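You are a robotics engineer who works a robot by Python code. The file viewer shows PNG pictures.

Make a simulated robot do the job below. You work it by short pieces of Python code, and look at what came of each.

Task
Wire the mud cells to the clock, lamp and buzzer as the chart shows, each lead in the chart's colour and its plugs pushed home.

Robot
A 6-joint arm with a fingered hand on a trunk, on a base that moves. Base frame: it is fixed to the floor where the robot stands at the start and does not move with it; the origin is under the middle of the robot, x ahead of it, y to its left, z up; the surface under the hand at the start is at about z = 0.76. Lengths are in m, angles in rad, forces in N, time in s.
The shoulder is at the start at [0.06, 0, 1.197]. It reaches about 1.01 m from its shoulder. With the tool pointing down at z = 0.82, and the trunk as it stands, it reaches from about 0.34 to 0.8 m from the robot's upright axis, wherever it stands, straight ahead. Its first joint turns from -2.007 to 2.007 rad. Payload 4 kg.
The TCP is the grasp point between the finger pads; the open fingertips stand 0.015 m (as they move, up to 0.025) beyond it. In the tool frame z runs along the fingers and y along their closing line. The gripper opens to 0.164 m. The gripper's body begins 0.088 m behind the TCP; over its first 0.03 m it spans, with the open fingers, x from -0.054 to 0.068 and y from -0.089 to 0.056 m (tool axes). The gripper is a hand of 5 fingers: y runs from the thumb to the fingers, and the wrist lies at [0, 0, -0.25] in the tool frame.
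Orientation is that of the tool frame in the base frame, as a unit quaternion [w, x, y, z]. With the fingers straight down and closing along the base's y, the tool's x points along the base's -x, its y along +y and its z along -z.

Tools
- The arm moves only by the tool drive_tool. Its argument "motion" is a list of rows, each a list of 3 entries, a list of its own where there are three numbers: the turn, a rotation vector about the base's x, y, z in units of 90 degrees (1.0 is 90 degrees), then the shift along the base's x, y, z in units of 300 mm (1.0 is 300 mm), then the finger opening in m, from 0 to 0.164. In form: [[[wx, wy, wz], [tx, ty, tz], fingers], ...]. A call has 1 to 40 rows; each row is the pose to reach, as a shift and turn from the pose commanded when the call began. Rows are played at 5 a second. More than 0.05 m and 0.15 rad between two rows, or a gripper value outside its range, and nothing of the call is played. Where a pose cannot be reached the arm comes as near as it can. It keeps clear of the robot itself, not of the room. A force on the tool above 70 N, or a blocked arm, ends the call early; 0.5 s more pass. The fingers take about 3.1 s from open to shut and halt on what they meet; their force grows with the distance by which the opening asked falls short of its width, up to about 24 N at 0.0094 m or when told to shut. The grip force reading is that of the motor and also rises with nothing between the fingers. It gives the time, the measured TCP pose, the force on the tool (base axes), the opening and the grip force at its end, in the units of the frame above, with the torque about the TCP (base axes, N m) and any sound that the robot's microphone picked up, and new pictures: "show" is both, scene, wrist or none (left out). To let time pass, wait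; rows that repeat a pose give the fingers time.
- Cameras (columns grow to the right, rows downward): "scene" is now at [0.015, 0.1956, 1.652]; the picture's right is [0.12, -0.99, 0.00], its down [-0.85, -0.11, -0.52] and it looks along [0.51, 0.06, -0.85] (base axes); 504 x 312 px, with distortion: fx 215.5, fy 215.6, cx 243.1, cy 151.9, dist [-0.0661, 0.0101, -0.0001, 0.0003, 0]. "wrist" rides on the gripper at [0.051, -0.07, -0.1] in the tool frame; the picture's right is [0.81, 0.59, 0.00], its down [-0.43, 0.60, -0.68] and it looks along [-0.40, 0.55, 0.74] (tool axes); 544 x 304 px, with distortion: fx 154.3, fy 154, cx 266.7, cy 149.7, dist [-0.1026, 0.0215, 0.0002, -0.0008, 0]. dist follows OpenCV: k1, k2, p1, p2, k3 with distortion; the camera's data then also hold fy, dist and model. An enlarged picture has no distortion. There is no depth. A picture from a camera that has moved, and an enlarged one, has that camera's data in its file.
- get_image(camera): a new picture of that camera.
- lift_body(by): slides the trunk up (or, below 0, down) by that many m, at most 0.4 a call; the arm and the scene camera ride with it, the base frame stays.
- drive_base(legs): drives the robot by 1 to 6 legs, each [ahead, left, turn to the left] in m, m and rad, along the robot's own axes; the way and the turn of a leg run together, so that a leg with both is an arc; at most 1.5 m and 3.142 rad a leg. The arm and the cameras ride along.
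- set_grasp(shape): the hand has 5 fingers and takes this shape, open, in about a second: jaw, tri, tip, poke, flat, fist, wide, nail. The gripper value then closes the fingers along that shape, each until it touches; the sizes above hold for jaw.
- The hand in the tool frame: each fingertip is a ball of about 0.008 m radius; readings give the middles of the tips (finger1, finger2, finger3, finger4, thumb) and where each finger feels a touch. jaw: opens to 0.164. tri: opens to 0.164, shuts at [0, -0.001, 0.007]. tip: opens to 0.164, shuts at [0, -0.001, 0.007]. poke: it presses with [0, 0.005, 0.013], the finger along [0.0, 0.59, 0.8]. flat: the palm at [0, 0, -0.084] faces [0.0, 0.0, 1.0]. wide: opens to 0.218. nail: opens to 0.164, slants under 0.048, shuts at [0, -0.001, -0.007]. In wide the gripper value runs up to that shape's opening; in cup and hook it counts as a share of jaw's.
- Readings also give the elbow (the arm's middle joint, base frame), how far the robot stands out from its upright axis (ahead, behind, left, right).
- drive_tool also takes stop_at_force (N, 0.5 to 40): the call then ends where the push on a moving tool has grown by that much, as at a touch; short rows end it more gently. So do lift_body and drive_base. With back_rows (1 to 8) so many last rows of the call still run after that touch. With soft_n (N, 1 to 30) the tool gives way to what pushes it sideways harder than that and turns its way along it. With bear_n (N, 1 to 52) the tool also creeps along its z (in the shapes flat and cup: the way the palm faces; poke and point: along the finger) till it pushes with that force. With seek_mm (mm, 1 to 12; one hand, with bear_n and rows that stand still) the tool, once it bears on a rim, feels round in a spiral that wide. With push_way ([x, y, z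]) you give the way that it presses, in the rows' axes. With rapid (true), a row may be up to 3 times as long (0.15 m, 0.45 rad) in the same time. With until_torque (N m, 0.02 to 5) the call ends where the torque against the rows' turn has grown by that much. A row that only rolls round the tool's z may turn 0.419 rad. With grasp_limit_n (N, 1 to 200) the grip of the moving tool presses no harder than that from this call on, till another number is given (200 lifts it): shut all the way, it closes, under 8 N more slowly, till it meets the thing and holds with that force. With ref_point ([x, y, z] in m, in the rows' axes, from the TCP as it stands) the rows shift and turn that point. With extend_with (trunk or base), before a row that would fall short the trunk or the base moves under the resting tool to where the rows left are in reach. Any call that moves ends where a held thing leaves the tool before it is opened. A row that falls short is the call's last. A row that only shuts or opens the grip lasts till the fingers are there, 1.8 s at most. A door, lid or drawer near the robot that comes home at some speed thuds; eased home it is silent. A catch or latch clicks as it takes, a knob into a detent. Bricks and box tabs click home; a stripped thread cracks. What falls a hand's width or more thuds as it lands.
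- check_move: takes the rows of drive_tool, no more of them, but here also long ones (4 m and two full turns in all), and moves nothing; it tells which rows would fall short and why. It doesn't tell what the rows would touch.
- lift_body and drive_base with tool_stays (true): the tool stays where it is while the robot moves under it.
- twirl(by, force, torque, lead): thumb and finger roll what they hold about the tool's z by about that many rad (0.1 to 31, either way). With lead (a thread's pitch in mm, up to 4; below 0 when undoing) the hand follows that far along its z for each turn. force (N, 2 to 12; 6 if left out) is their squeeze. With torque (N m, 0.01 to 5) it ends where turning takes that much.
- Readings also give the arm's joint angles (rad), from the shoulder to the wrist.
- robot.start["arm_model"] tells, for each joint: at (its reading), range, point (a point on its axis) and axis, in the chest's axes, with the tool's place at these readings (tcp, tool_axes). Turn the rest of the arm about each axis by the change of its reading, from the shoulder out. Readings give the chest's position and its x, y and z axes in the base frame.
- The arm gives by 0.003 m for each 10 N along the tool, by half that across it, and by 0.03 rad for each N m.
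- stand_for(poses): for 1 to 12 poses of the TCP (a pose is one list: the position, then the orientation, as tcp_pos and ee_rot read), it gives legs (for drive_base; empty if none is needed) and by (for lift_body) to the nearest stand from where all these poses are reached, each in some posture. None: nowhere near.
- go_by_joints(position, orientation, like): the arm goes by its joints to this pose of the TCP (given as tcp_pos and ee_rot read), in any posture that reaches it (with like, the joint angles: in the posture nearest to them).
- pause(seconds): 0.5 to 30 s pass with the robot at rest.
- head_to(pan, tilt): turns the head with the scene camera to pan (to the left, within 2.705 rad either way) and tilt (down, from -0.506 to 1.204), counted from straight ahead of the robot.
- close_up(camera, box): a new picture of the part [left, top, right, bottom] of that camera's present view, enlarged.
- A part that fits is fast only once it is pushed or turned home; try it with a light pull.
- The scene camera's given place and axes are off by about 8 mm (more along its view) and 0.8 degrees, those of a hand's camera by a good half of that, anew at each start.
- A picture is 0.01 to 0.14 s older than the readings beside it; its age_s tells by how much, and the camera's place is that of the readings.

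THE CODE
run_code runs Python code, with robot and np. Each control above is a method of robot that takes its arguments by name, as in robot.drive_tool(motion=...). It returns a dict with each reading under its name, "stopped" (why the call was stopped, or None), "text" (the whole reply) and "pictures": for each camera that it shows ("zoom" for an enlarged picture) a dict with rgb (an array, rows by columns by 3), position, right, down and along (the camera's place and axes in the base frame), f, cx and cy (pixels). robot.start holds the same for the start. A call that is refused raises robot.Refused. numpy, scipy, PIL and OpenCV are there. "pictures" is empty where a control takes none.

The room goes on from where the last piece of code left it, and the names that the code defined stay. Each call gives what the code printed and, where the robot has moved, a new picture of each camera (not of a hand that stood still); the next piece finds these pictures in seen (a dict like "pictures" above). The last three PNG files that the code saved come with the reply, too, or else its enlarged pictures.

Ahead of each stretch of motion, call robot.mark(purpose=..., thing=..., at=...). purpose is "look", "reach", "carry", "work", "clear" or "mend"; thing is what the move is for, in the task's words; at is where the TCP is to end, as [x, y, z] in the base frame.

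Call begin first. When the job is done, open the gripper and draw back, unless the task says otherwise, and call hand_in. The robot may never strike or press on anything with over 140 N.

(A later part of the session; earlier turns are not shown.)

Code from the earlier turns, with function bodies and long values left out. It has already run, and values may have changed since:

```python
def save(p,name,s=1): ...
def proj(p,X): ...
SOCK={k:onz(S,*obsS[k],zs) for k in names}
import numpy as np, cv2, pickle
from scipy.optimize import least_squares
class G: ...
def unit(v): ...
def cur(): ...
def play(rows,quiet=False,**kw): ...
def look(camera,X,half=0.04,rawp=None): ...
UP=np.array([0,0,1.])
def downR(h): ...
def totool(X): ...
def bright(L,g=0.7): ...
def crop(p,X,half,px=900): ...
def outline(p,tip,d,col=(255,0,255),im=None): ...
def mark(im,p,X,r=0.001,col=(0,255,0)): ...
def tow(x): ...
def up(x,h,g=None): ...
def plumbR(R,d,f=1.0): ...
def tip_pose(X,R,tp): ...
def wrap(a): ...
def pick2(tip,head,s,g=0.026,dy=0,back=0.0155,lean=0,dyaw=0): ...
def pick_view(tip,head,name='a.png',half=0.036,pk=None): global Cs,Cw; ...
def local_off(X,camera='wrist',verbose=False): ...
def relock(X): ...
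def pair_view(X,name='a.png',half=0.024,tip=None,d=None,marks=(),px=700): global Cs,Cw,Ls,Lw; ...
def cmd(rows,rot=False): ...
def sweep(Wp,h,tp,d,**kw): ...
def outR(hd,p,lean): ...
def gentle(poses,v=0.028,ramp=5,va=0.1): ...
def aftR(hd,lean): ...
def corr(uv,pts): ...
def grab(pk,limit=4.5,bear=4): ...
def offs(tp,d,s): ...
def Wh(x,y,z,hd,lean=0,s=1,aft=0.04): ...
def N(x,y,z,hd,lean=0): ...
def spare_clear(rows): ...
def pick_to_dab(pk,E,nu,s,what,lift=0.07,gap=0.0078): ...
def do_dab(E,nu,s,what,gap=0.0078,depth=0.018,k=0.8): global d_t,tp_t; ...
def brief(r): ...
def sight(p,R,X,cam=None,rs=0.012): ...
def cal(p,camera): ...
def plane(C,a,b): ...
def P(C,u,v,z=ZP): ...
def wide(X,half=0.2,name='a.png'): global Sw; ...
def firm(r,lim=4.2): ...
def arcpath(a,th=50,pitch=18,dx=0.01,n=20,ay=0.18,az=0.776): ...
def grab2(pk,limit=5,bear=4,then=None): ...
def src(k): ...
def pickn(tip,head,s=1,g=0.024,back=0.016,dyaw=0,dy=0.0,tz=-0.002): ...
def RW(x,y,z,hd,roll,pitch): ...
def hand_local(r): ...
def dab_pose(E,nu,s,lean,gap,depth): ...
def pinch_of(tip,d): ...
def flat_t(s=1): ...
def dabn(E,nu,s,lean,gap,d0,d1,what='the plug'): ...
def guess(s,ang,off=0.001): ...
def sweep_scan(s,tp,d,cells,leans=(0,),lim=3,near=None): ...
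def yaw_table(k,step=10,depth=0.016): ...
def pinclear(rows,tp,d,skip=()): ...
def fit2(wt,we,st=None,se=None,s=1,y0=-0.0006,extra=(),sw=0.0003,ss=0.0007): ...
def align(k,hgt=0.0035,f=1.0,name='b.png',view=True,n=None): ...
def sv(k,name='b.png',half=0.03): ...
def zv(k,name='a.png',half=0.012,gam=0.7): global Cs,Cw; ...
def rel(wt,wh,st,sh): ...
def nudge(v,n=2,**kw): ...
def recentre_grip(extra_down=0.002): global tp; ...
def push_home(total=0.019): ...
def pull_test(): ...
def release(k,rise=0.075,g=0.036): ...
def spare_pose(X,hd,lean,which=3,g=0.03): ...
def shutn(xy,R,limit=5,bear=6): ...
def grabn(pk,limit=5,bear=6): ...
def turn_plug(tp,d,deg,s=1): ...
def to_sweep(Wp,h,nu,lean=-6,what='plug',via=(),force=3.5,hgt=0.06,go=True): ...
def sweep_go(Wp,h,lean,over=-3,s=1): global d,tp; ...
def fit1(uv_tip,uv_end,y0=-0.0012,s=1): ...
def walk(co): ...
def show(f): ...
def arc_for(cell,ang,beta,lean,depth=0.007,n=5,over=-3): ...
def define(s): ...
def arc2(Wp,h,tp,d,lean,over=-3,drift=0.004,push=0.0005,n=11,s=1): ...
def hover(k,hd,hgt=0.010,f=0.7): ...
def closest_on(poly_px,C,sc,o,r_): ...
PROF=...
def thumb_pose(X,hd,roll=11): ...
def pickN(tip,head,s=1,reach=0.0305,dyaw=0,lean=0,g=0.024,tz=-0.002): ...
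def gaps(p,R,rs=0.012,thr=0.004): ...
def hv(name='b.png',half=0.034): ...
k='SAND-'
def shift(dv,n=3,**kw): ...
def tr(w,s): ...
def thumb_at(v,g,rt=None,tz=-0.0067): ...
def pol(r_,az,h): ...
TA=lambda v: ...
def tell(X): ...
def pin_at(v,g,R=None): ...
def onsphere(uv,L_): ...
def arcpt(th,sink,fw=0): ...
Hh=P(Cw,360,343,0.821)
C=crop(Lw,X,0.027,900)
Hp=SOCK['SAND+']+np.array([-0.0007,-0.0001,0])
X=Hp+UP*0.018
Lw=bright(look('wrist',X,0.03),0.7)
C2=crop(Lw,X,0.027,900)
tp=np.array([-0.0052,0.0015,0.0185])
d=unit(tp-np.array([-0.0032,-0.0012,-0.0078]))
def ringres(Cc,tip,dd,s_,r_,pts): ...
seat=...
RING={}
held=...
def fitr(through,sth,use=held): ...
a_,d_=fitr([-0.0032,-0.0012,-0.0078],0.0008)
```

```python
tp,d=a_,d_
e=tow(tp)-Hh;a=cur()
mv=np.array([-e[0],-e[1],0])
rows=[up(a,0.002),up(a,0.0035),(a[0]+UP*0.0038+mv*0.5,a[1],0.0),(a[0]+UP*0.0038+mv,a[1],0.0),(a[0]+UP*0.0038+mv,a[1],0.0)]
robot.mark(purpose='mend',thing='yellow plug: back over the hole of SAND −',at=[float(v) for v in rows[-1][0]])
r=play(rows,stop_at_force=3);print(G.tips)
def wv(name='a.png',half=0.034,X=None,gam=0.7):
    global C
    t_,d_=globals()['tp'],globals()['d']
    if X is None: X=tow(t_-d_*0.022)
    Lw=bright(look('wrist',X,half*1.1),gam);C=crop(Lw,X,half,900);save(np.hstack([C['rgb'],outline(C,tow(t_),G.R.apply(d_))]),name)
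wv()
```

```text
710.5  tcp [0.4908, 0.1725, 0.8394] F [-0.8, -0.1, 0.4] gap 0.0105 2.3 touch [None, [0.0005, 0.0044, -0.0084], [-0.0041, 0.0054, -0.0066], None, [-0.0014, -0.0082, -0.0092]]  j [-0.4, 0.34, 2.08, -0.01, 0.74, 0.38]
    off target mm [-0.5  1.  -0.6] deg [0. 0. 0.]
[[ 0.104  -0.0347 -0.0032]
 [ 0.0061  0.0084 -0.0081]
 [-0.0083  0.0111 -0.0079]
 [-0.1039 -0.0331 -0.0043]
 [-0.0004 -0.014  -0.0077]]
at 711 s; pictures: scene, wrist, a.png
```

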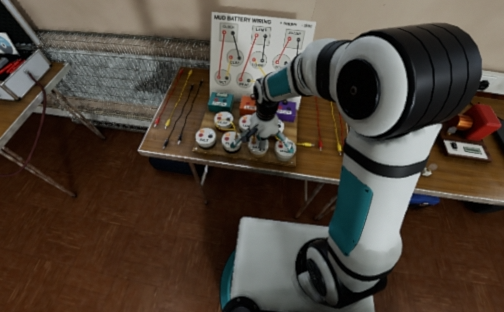

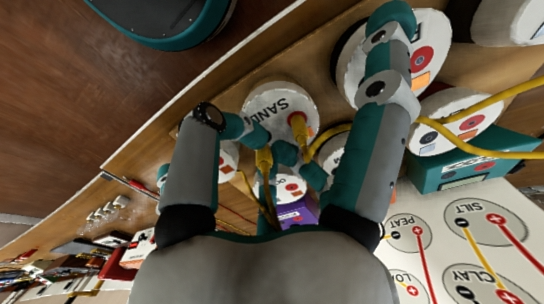

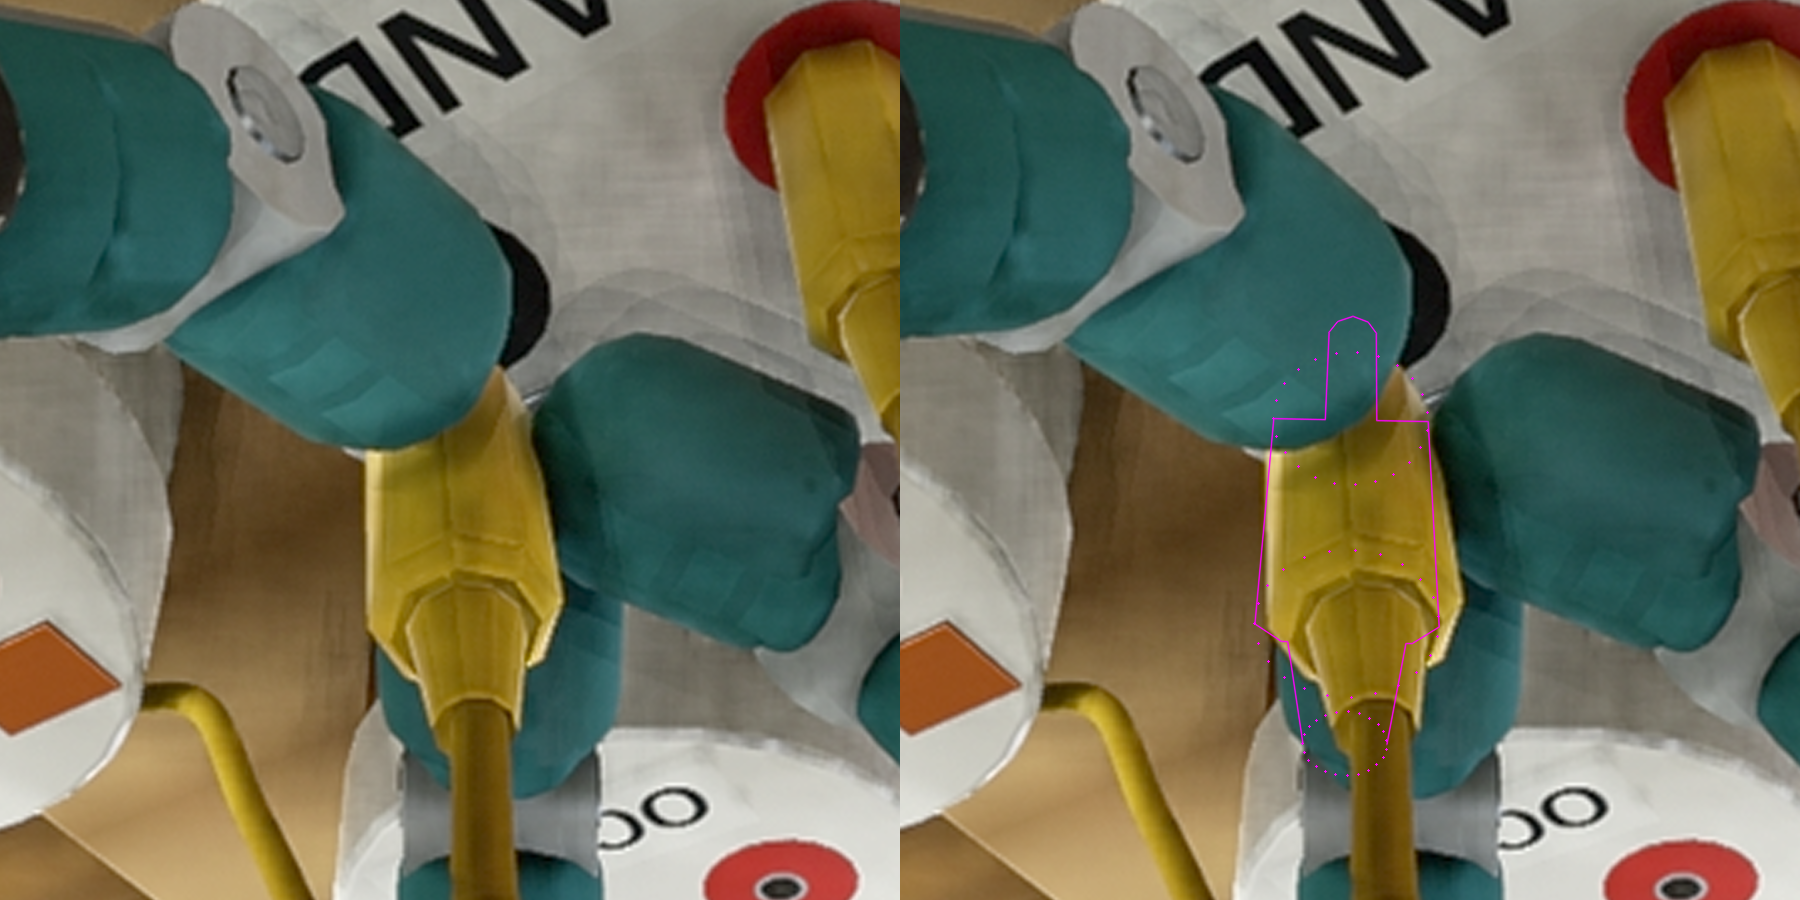

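```python
def flange(pts,r0=0.0096):
    Q=np.array([P(C,*p_,0.821)[:2] for p_ in pts])
    so=least_squares(lambda c: np.linalg.norm(Q-c,axis=1)-r0,SOCK[k][:2]+G.ow[:2],x_scale=1e-3);return np.r_[so.x,0.821],so.fun
print('flange radius from SAND+',[np.linalg.norm(P(C2,*p_,0.821)-Hp).round(4) for p_ in ((262,305),(410,170),(543,265),(300,210),(290,385))])
Hh,f_=flange([(497,224),(535,258),(550,303),(540,340),(510,366)],0.0093);print(((Hh-SOCK[k])*1000).round(1),(f_*1000).round(2))
held={'bot':[(499,367),(527,415)],'sh':[(368,625),(397,560),(455,535),(520,548),(563,600)],'bb':[(407,635),(417,598),(460,586),(508,592),(530,627)],'be':[(436,725),(445,705),(475,697),(505,703),(520,722)]}
tp,d=fitr([-0.003,-0.0012,-0.0078],0.0008,held)
im=outline(C,tow(tp),G.R.apply(d));mark(im,C,Hh);save(im,'a.png');print(G.R.apply(d))
```

```text
flange radius from SAND+ [np.float64(0.0091), np.float64(0.0092), np.float64(0.0094), np.float64(0.0098), np.float64(0.0093)]
[-1.6  1.2 -0. ] [ 0.13 -0.13 -0.06  0.14 -0.02]
[-0.0079  0.0009  0.0166] [-0.181  0.123  0.976] px [[438. 324.]] tip-hole [ 0.6 -1.1  1.8] [ 0.8 -0.8  1.6  0.3  0.  -0.1  1.5 -0.9  0.6 -1.4 -0.4 -0.3  0.1  0.9 -0.1  0.3  0.7  1.2 -0.4  0.3]
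[ 0.1251 -0.1866 -0.9744]
at 711 s; pictures: a.png
```

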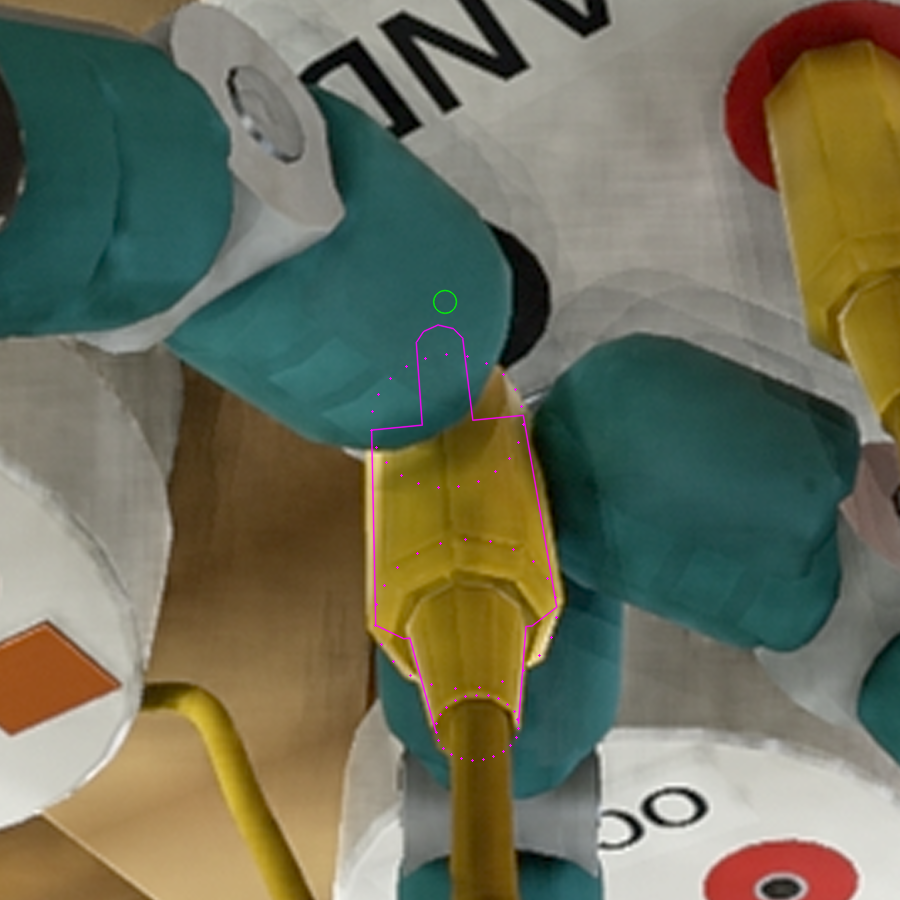

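```python
e=tow(tp-d*0.0013)-Hh;a=cur();w=G.R.apply(d)
pts=[np.array([-0.0002,0.0003,0.002]),np.array([0,0.0001,0.0008]),np.array([0.0001,-0.0001,-0.0004]),np.array([0.0003,-0.0004,-0.0016]),np.array([0.0006,-0.0008,-0.0028])]
rows=[(a[0]+x-e,a[1],0.0) for x in pts+[pts[-1]]*2]
robot.mark(purpose='work',thing='set the yellow plug into SAND −',at=[float(v) for v in rows[-1][0]])
r=play(rows,stop_at_force=2.2);print(r.get('mean force'),G.tips)
wv()
```

```text
712.4  tcp [0.4916, 0.1712, 0.834] F [-0.1, -0.5, 0.0] gap 0.0104 2.1 touch [None, [0.0004, 0.0052, -0.0081], [-0.0052, 0.0061, -0.0072], None, [-0.0015, -0.0079, -0.0089]]  j [-0.4, 0.35, 2.07, -0.01, 0.72, 0.38]
    off target mm [ 0.1 -0.4 -0.1] deg [0.   0.   0.16]
[0.12, 0.07, 0.14] [[ 0.104  -0.0347 -0.0032]
 [ 0.0061  0.0084 -0.0081]
 [-0.0075  0.0106 -0.0074]
 [-0.1039 -0.0331 -0.0043]
 [-0.0004 -0.014  -0.0077]]
at 713 s; pictures: scene, wrist, a.png
```

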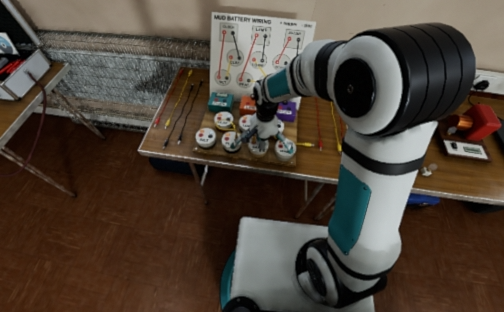

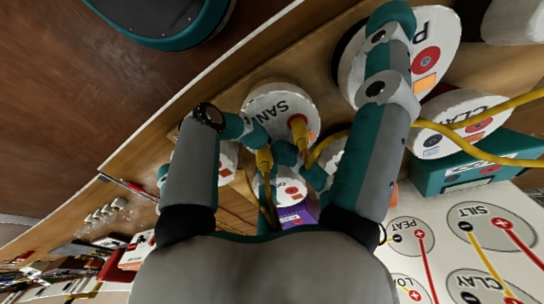

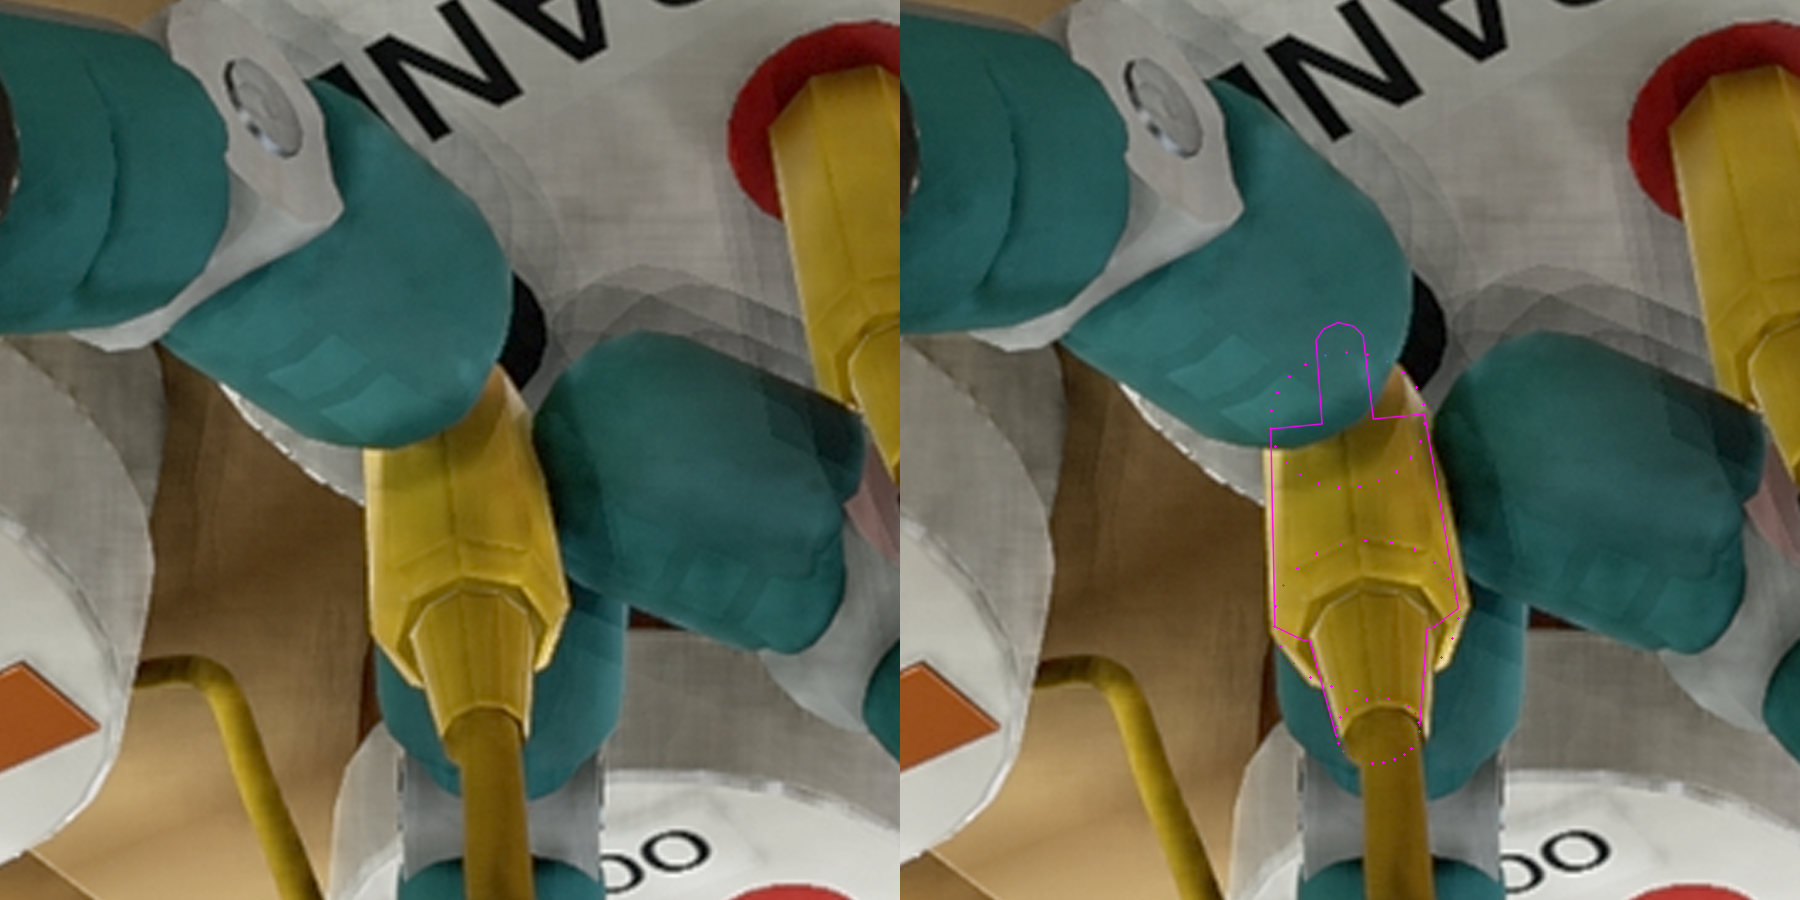

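```python
a=cur();side=np.array([0.0021,-0.0034,0])
rows=[(a[0]+side*f-UP*z,a[1],0.0) for f,z in ((0.2,0.001),(0.45,0.0018),(0.75,0.0025),(1,0.003),(1,0.003),(1,0.003))]
r=play(rows,stop_at_force=2.2);print(r.get('mean force'),G.tips)
wv()
```

```text
718.0  tcp [0.4945, 0.1686, 0.8308] F [-0.5, 1.4, 1.0] gap 0.0106 2.6 touch [None, [0.0007, 0.0044, -0.0079], None, None, [-0.0012, -0.0073, -0.0098]]  j [-0.4, 0.35, 2.07, -0.01, 0.72, 0.37]
    off target mm [ 0.9  0.4 -0.3] deg [0.   0.   0.16]
[-0.89, 0.83, 0.94] [[ 0.104  -0.0347 -0.0032]
 [ 0.0061  0.0084 -0.0081]
 [-0.0079  0.0109 -0.008 ]
 [-0.1039 -0.0331 -0.0043]
 [-0.0004 -0.014  -0.0077]]
at 718 s; pictures: scene, wrist, a.png
```

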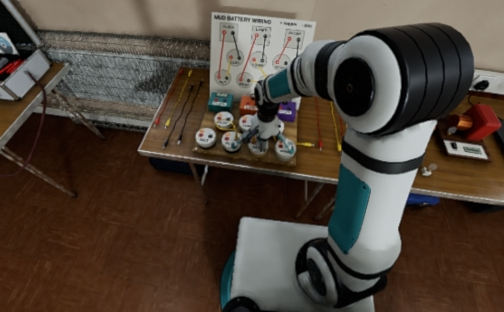

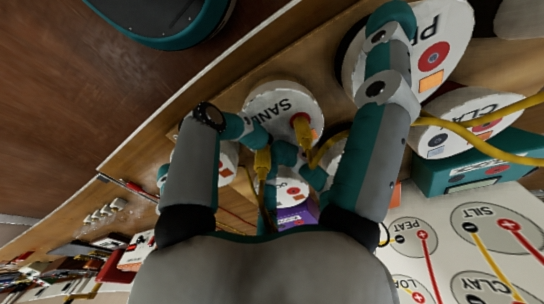

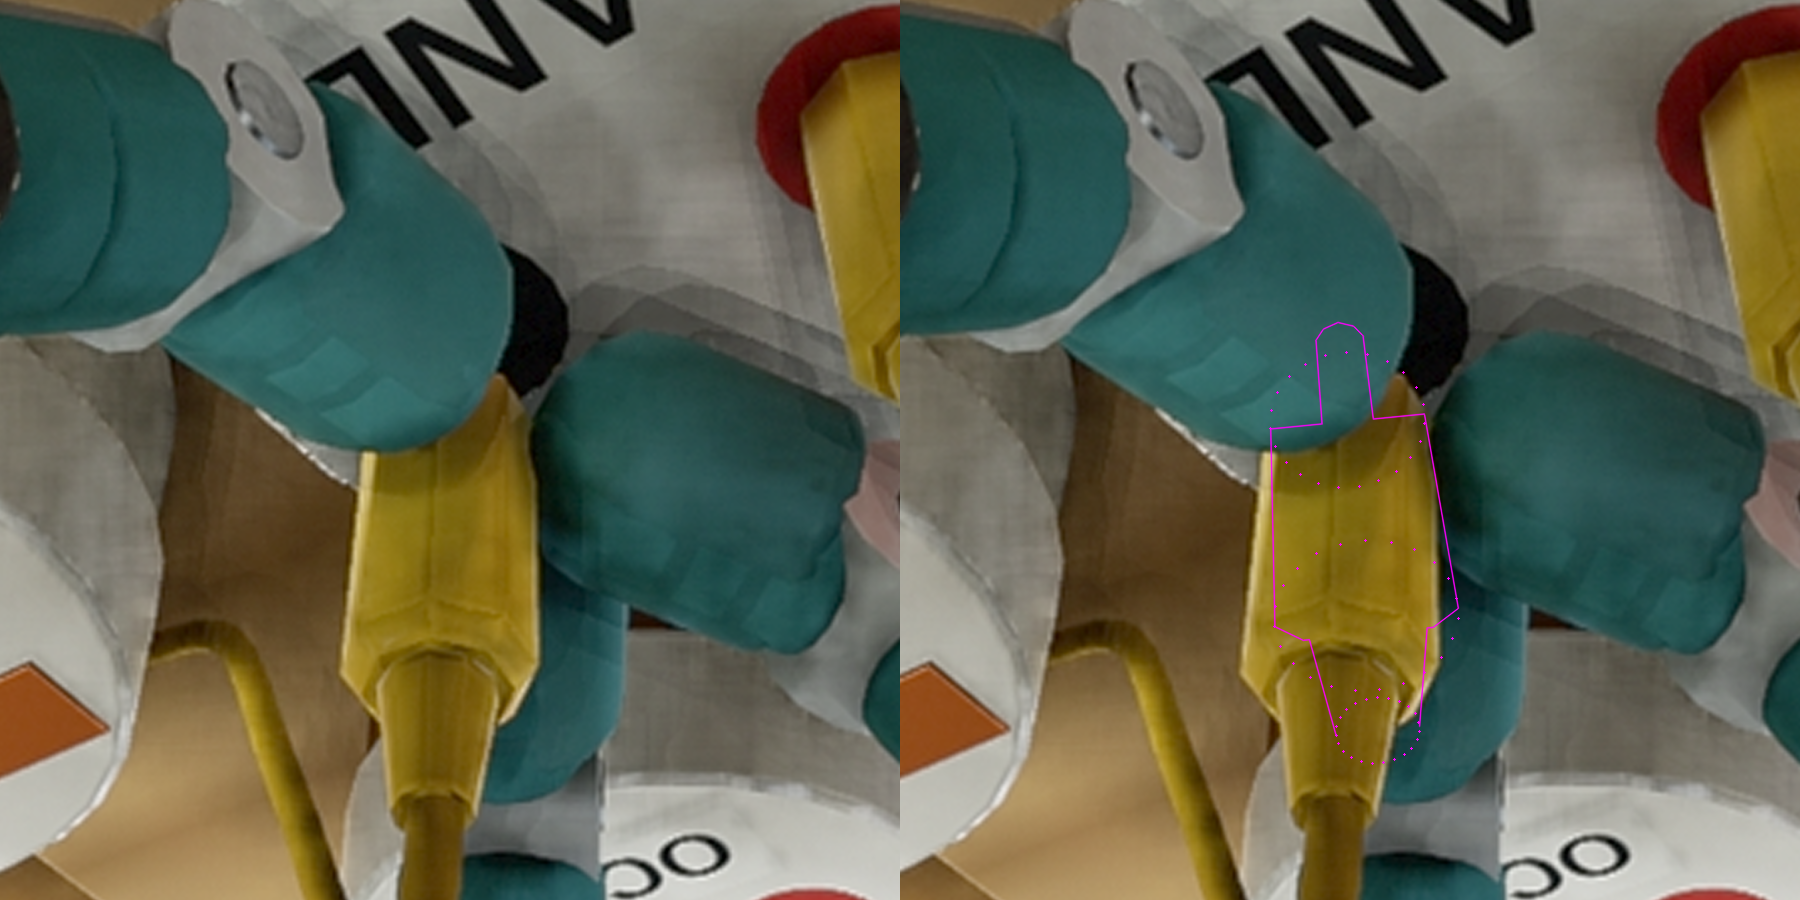

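```python
Hh,f_=flange([(503,244),(545,270),(568,325),(552,372),(525,397)],0.0093);print(((Hh-SOCK[k])*1000).round(1),(f_*1000).round(2))
held={'bot':[(501,375),(529,415)],'sh':[(341,675),(385,607),(437,597),(495,617),(539,665)],'bb':[(378,690),(395,660),(440,648),(480,660),(499,695)],'be':[(390,815),(402,797),(437,790),(465,797),(478,815)]}
a_,d_=fitr([-0.003,-0.0012,-0.0078],0.0012,held);print(G.R.apply(d_))
Hc=Hh+cur()[0]-G.p
c_now=(tow(np.array([0,-0.0012,-0.0076]))-Hh)*1000;print(c_now.round(1))
```

```text
[-0.2  0.2 -0. ] [-0.01  0.07 -0.05 -0.05  0.07]
[-0.0039 -0.0021  0.0148] [-0.029  0.038  0.999] px [[452. 290.]] tip-hole [-0.3 -0.2 -4.9] [ 0.7 -0.5  1.4  0.8  0.6 -0.9  1.5 -1.3 -0.4 -0.  -0.2 -1.   0.6  0.2 -0.3  0.3  0.7  1.5 -0.2  0.1]
[ 0.0349 -0.0381 -0.9987]
[ 0.6  3.9 17.4]
at 718 s; pictures: none, as the robot has not moved
```

```python
g=0.0145
rows=[pin_at((0.0,2.4,17.4),g),pin_at((-0.5,0.6,18.5),g),pin_at((-0.3,0.2,22),g),pin_at((0,0,26),g),pin_at((0,0,30),g),pin_at((0,0,30),g)]
robot.mark(purpose='work',thing='grip the yellow plug higher to push it home in SAND −',at=[float(v) for v in rows[-1][0]])
r=play(rows);print(G.tips)
d=np.array([0,0,1.0]);tp=np.array([0,-0.0012,-0.0076+0.035]);wv()
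```

```text
719.3  tcp [0.4943, 0.1643, 0.844] F [-0.7, -0.7, 0.9] gap 0.0146 0.0 touch None  j [-0.39, 0.33, 2.08, -0.01, 0.74, 0.36]
    off target mm [1.3 0.1 0.3] deg [ 0.08 -0.08  0.  ]
[[ 0.1115 -0.0363 -0.0095]
 [ 0.0087  0.0123 -0.008 ]
 [-0.0087  0.0118 -0.0069]
 [-0.1128 -0.0363 -0.0112]
 [-0.0006 -0.0147 -0.0066]]
at 719 s; pictures: scene, wrist, a.png
```

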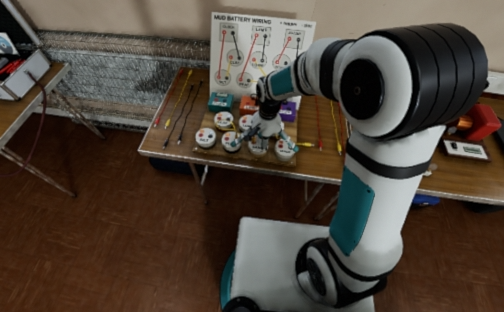

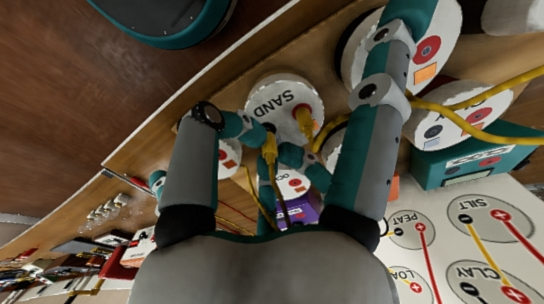

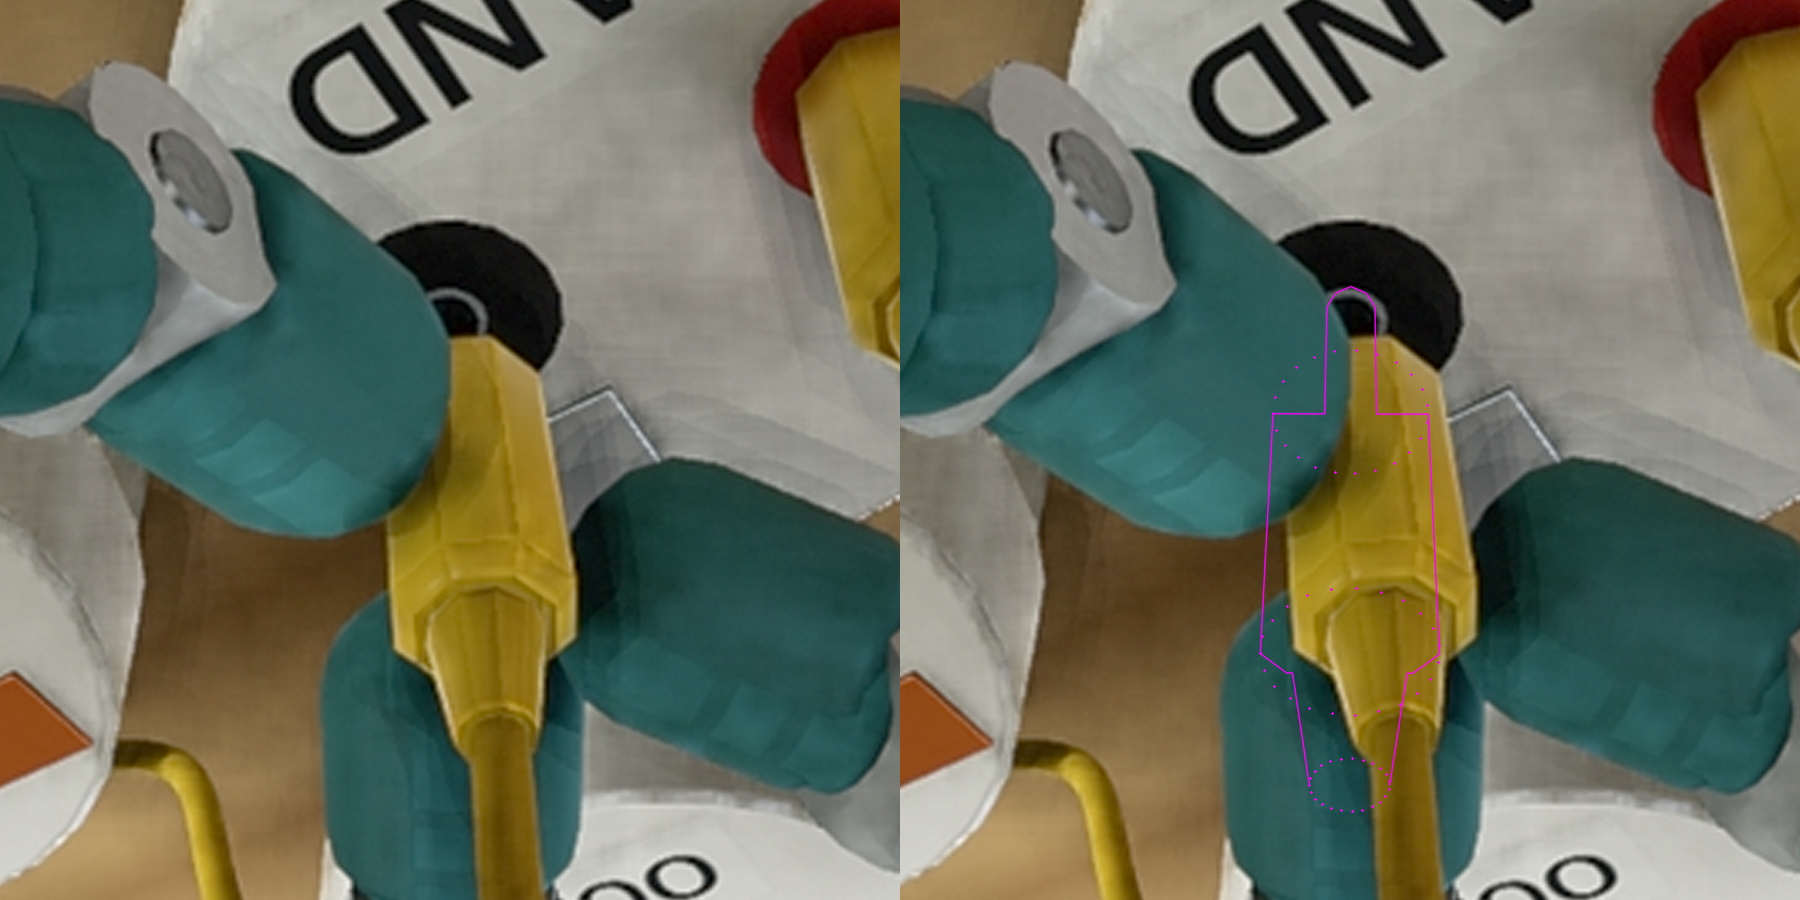

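```python
Hh,f_=flange([(385,238),(450,220),(520,240),(562,305),(545,370)],0.0093);print(((Hh-SOCK[k])*1000).round(1),(f_*1000).round(2))
held={'bot':[(452,337),(492,337),(541,378)],'sh':[(394,650),(395,585),(445,541),(512,539),(563,562),(577,620)],'bb':[(427,635),(445,598),(495,589),(535,600),(548,640)],'be':[(458,735),(470,715),(500,708),(528,715),(538,732)]}
def fitp(use,tip0,sig=0.001):
    def f(x):
        a=x[:3];dd=unit(np.array([x[3],x[4],-1]));o=[]
        for nm,pts in use.items(): o+=list(np.array(ringres(C,Hh+a,dd,*RING[nm],pts))/4)
        o+=list(np.cross(a,dd)/0.0005)+[(a[2]-tip0)/sig];return o
    so=least_squares(f,[0.0001,-0.0005,tip0,0.03,-0.1],x_scale=[1e-3]*3+[0.03]*2,diff_step=5e-2)
    a=so.x[:3];dd=unit(np.array([so.x[3],so.x[4],-1]));print((a*1000).round(1),dd.round(3),np.round(so.fun,1));return totool(Hh+a),G.R.inv().apply(dd)
a_,d_=fitp(held,-0.005,0.003)
s_=(a_[2]+0.0073)/d_[2];q_=a_-d_*s_;print('axis at tips',q_.round(4),s_,[np.linalg.norm(np.cross(t-q_,d_)).round(4) for t in G.tips[[1,2,4]]])
save(outline(C,tow(a_),G.R.apply(d_)),'a.png')
```

```text
[ 0.3 -0.4 -0. ] [ 0.04  0.08  0.02 -0.15  0.19]
[-0.2 -0.1 -3.9] [ 0.038 -0.103 -0.994] [ 0.3  1.   0.1  2.1  0.7  1.   0.1  1.1  0.6 -1.2 -0.2 -1.3 -0.2 -0.3 -0.2  0.3 -0.2  0.2  0.  -0.5 -0.8  0.1  0.4]
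axis at tips [ 0.0032 -0.0025 -0.0073] 0.03438172296186097 [np.float64(0.0158), np.float64(0.0185), np.float64(0.0127)]
at 719 s; pictures: a.png
```

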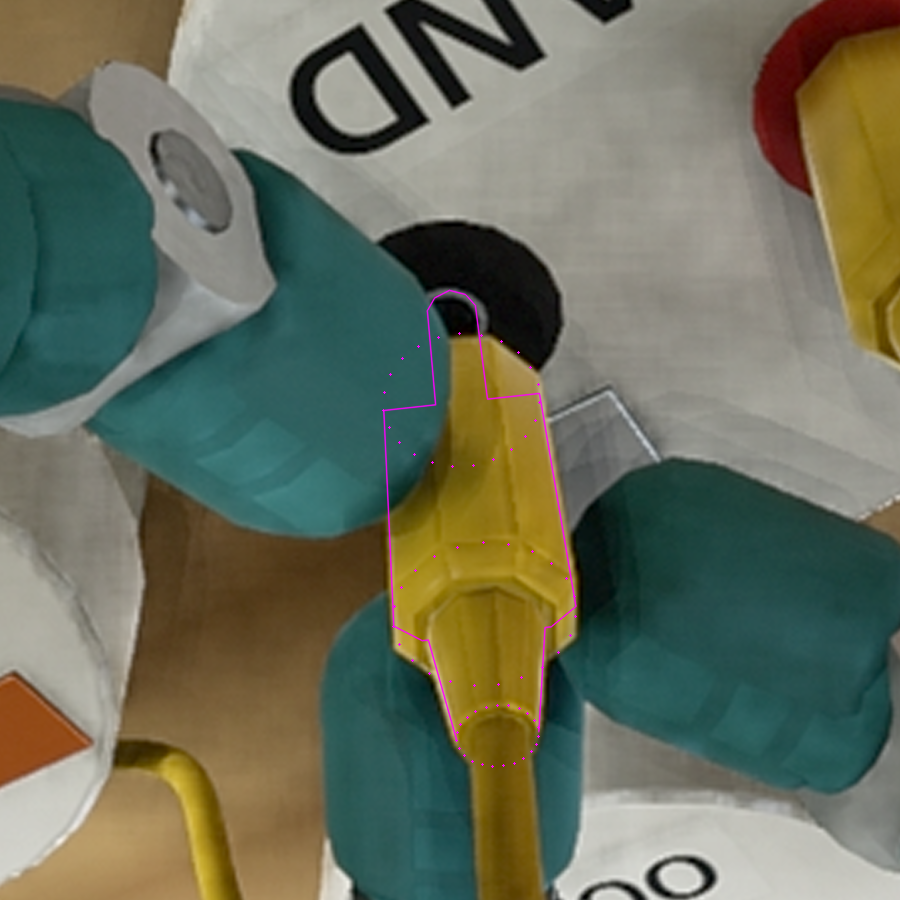

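```python
r=shift(G.R.apply([0.0036,-0.0006,0]),n=2);print(G.tips)
tp=a_-np.array([0.0036,-0.0006,0]);d=d_;wv()
```

```text
720.0  tcp [0.4937, 0.1684, 0.8444] F [-0.4, -0.8, 0.7] gap 0.0146 0.1 touch None  j [-0.39, 0.32, 2.07, -0.01, 0.75, 0.37]
    off target mm [1.4 0.6 0.7] deg [0.   0.   0.16]
[[ 0.1115 -0.0363 -0.0095]
 [ 0.0087  0.0123 -0.008 ]
 [-0.0087  0.0118 -0.0069]
 [-0.1128 -0.0363 -0.0112]
 [-0.0006 -0.0147 -0.0066]]
at 720 s; pictures: scene, wrist, a.png
```

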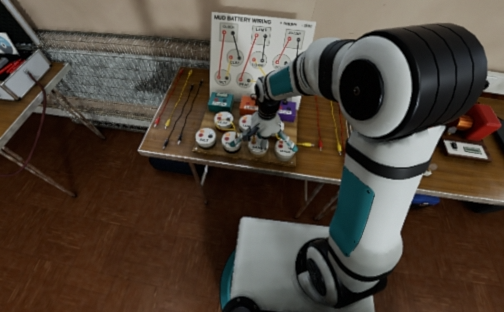

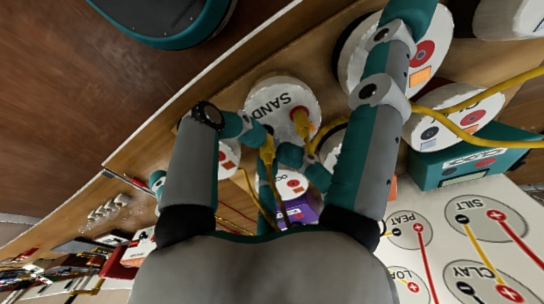

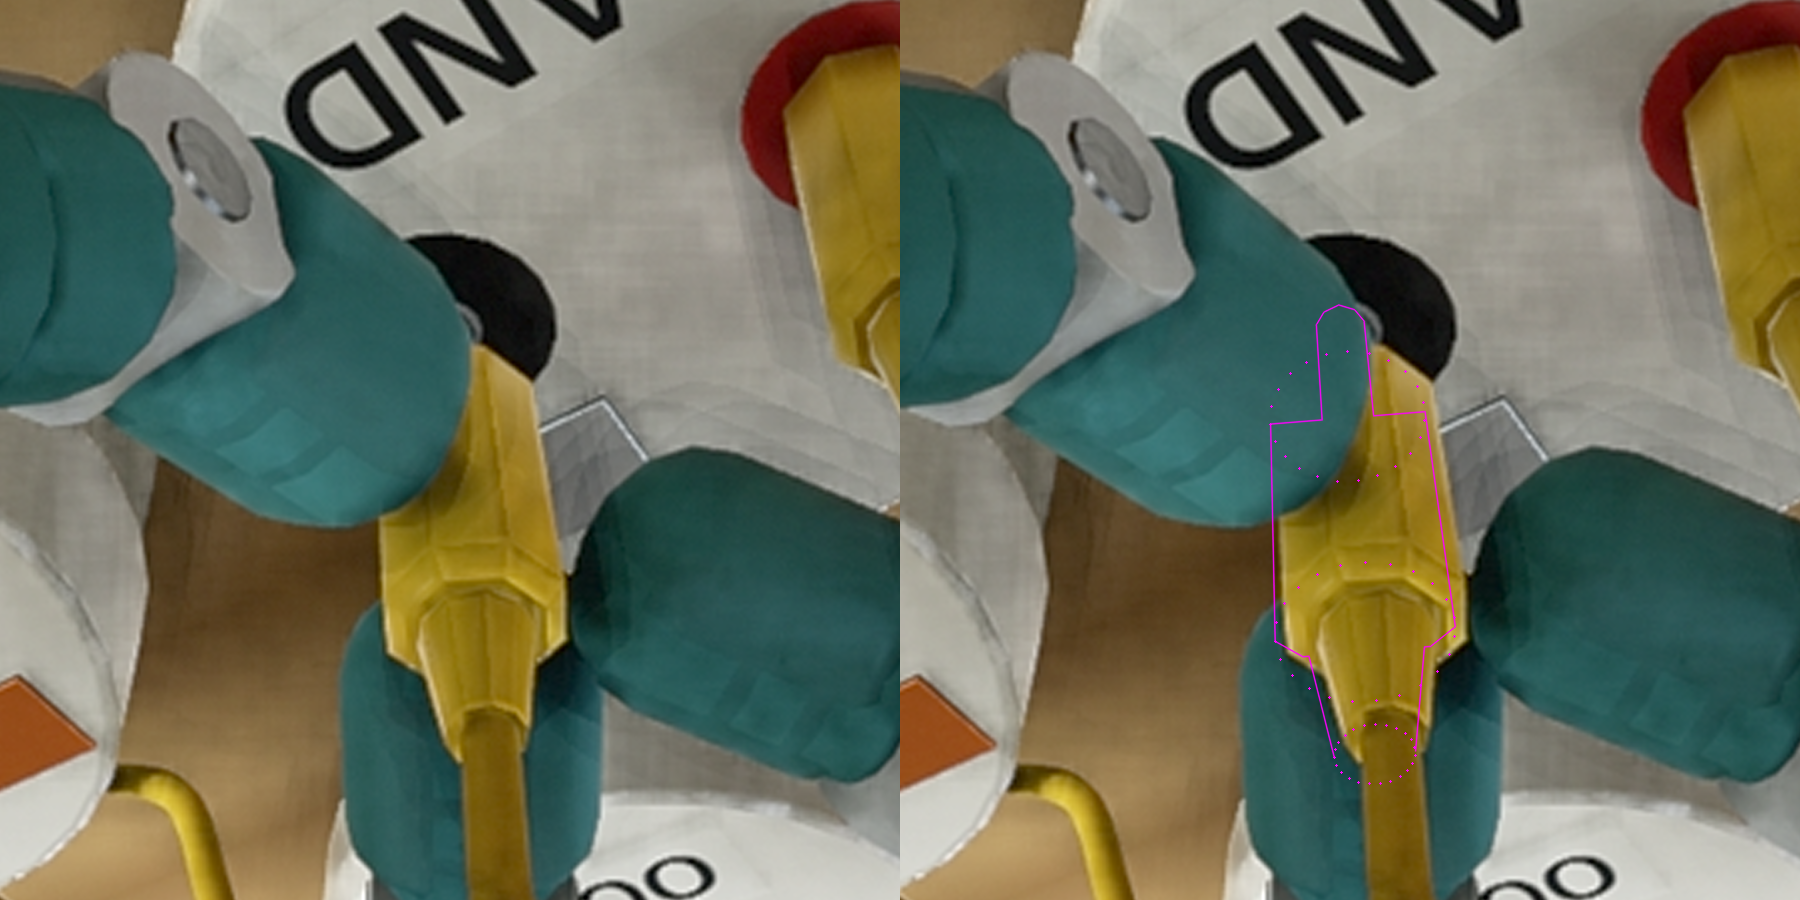

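```python
a=cur();r=play([(a[0],a[1],0.0)]*2,grasp_limit_n=8);print(G.tips)
t=r.get('touch') or [None]*5
if all(t[i] is not None for i in (1,2,4)):
    dv=G.R.apply([-0.0036,0.0006,0]);a=cur()
    r=play([(a[0]+dv*f-UP*z,a[1],0.0) for f,z in ((0.4,0.0003),(0.8,0.001),(1,0.002),(1,0.003),(1,0.003))],stop_at_force=8);print(G.tips,r.get('mean force'))
d=np.array([0,0,1.0]);tp=np.array([0,-0.0012,-0.0076+0.0345]);wv()
```

```text
721.6  tcp [0.4934, 0.1684, 0.844] F [-0.6, -1.0, 0.0] gap 0.0077 7.9 touch [None, [0.0042, 0.0065, -0.0085], [-0.003, 0.0051, -0.0059], None, [0.0006, -0.0053, -0.0063]]  j [-0.39, 0.33, 2.08, -0.01, 0.74, 0.37]
    off target mm [1.1 0.6 0.3] deg [0.   0.   0.16]
[[ 0.0976 -0.0318  0.0013]
 [ 0.0076  0.0105 -0.0079]
 [-0.0058  0.0094 -0.0074]
 [-0.0996 -0.0324  0.0007]
 [-0.0003 -0.0121 -0.0068]]
722.9  tcp [0.4927, 0.165, 0.8414] F [-1.0, 1.3, 2.9] gap 0.0076 8.1 touch [None, [0.0037, 0.0062, -0.0078], [-0.0033, 0.0051, -0.0076], None, [0.0009, -0.0059, -0.0055]]  j [-0.39, 0.33, 2.08, -0.01, 0.74, 0.36]
    off target mm [-0.3  0.8  0.7] deg [ 0.16  0.   -0.  ]
[[ 0.0955 -0.0311  0.0034]
 [ 0.0065  0.009  -0.008 ]
 [-0.0058  0.0094 -0.0074]
 [-0.0936 -0.0292  0.0027]
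 [-0.0003 -0.0121 -0.0068]] None
at 723 s; pictures: scene, wrist, a.png
```

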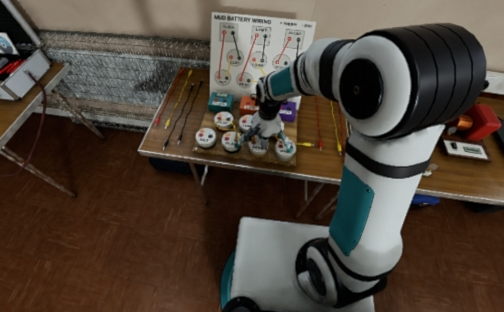

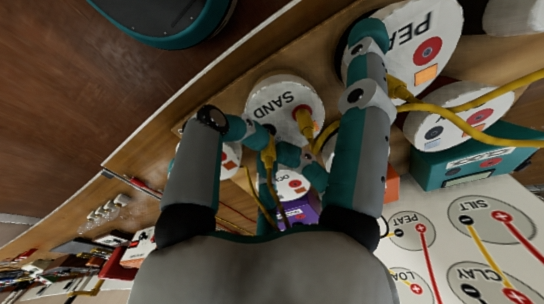

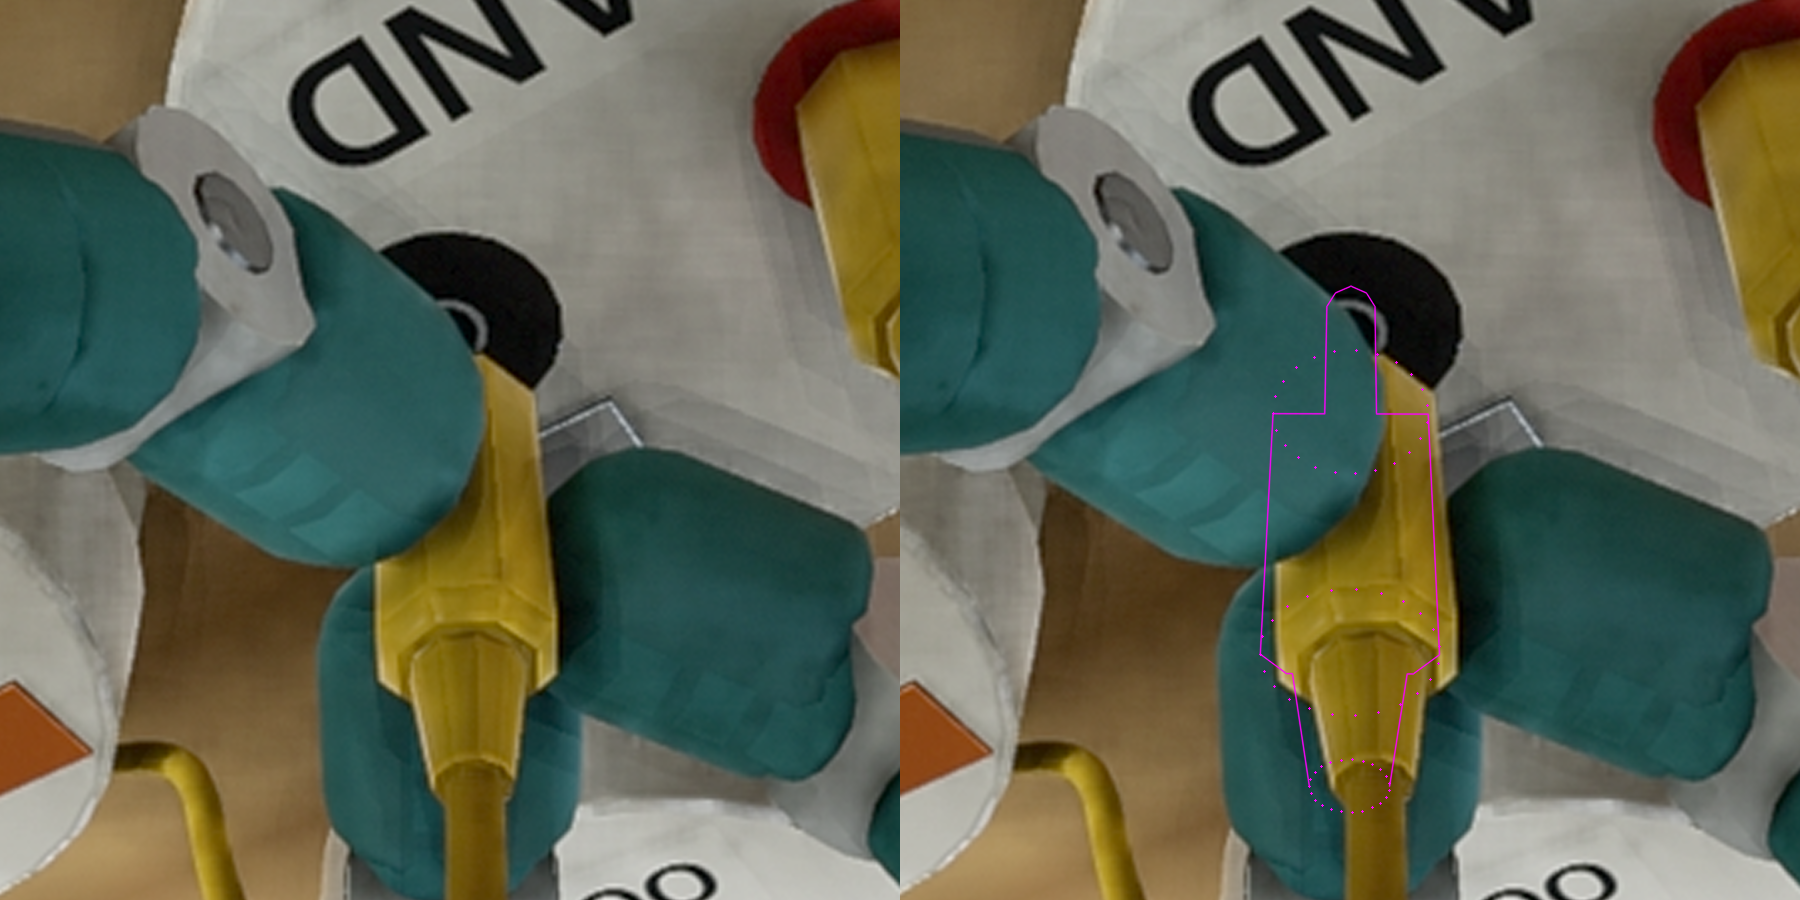

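```python
define('''
def press(depth=0.017,lean=0,grip=20,stop=16,side=(0,0,0)):
    a=cur();pc=np.array([0,-0.0012,G.tz]);c=a[0]+a[1].apply(pc);h=headof(G.R);rows=[(a[0],a[1],0.0)]
    n=int(np.ceil(depth/0.0022))
    for u in np.linspace(0,1,n+1)[1:]:
        R=Rot.from_rotvec(np.cross(UP,hvec(h))*np.radians(lean*min(1,1.6*u)))*a[1]
        rows.append((c-UP*depth*u+np.array(side)*min(1,3*u)-R.apply(pc),R,0.0))
    robot.mark(purpose='work',thing='push the plug home in '+k.replace('-','−'),at=[float(v) for v in rows[-1][0]])
    r=play(rows+[rows[-1]],grasp_limit_n=grip,stop_at_force=stop)
    print('   tips over the socket',((tow(G.tips)[:,2]-0.821)*1000).round(1),r.get('mean force'));return r
''')
r=press(0.0175,lean=3,side=(-0.0004,0.0006,0));wv()
```

```text
725.2  tcp [0.4927, 0.1647, 0.8287] F [-0.1, 0.5, 15.8] gap 0.0083 20.4 touch [None, [0.0033, 0.0056, -0.0034], [-0.003, 0.0053, -0.0057], [-0.0886, -0.0286, 0.0122], [0.0007, -0.0062, -0.0036]] HEARD snap j [-0.41, 0.37, 2.07, -0.08, 0.73, 0.44]
    off target mm [0.1 0.3 5.4] deg [ 0.33 -0.19  0.09]
   tips over the socket [-2.9 15.5 17.1  8.1 15.3] None
at 725 s; pictures: scene, wrist, a.png
```

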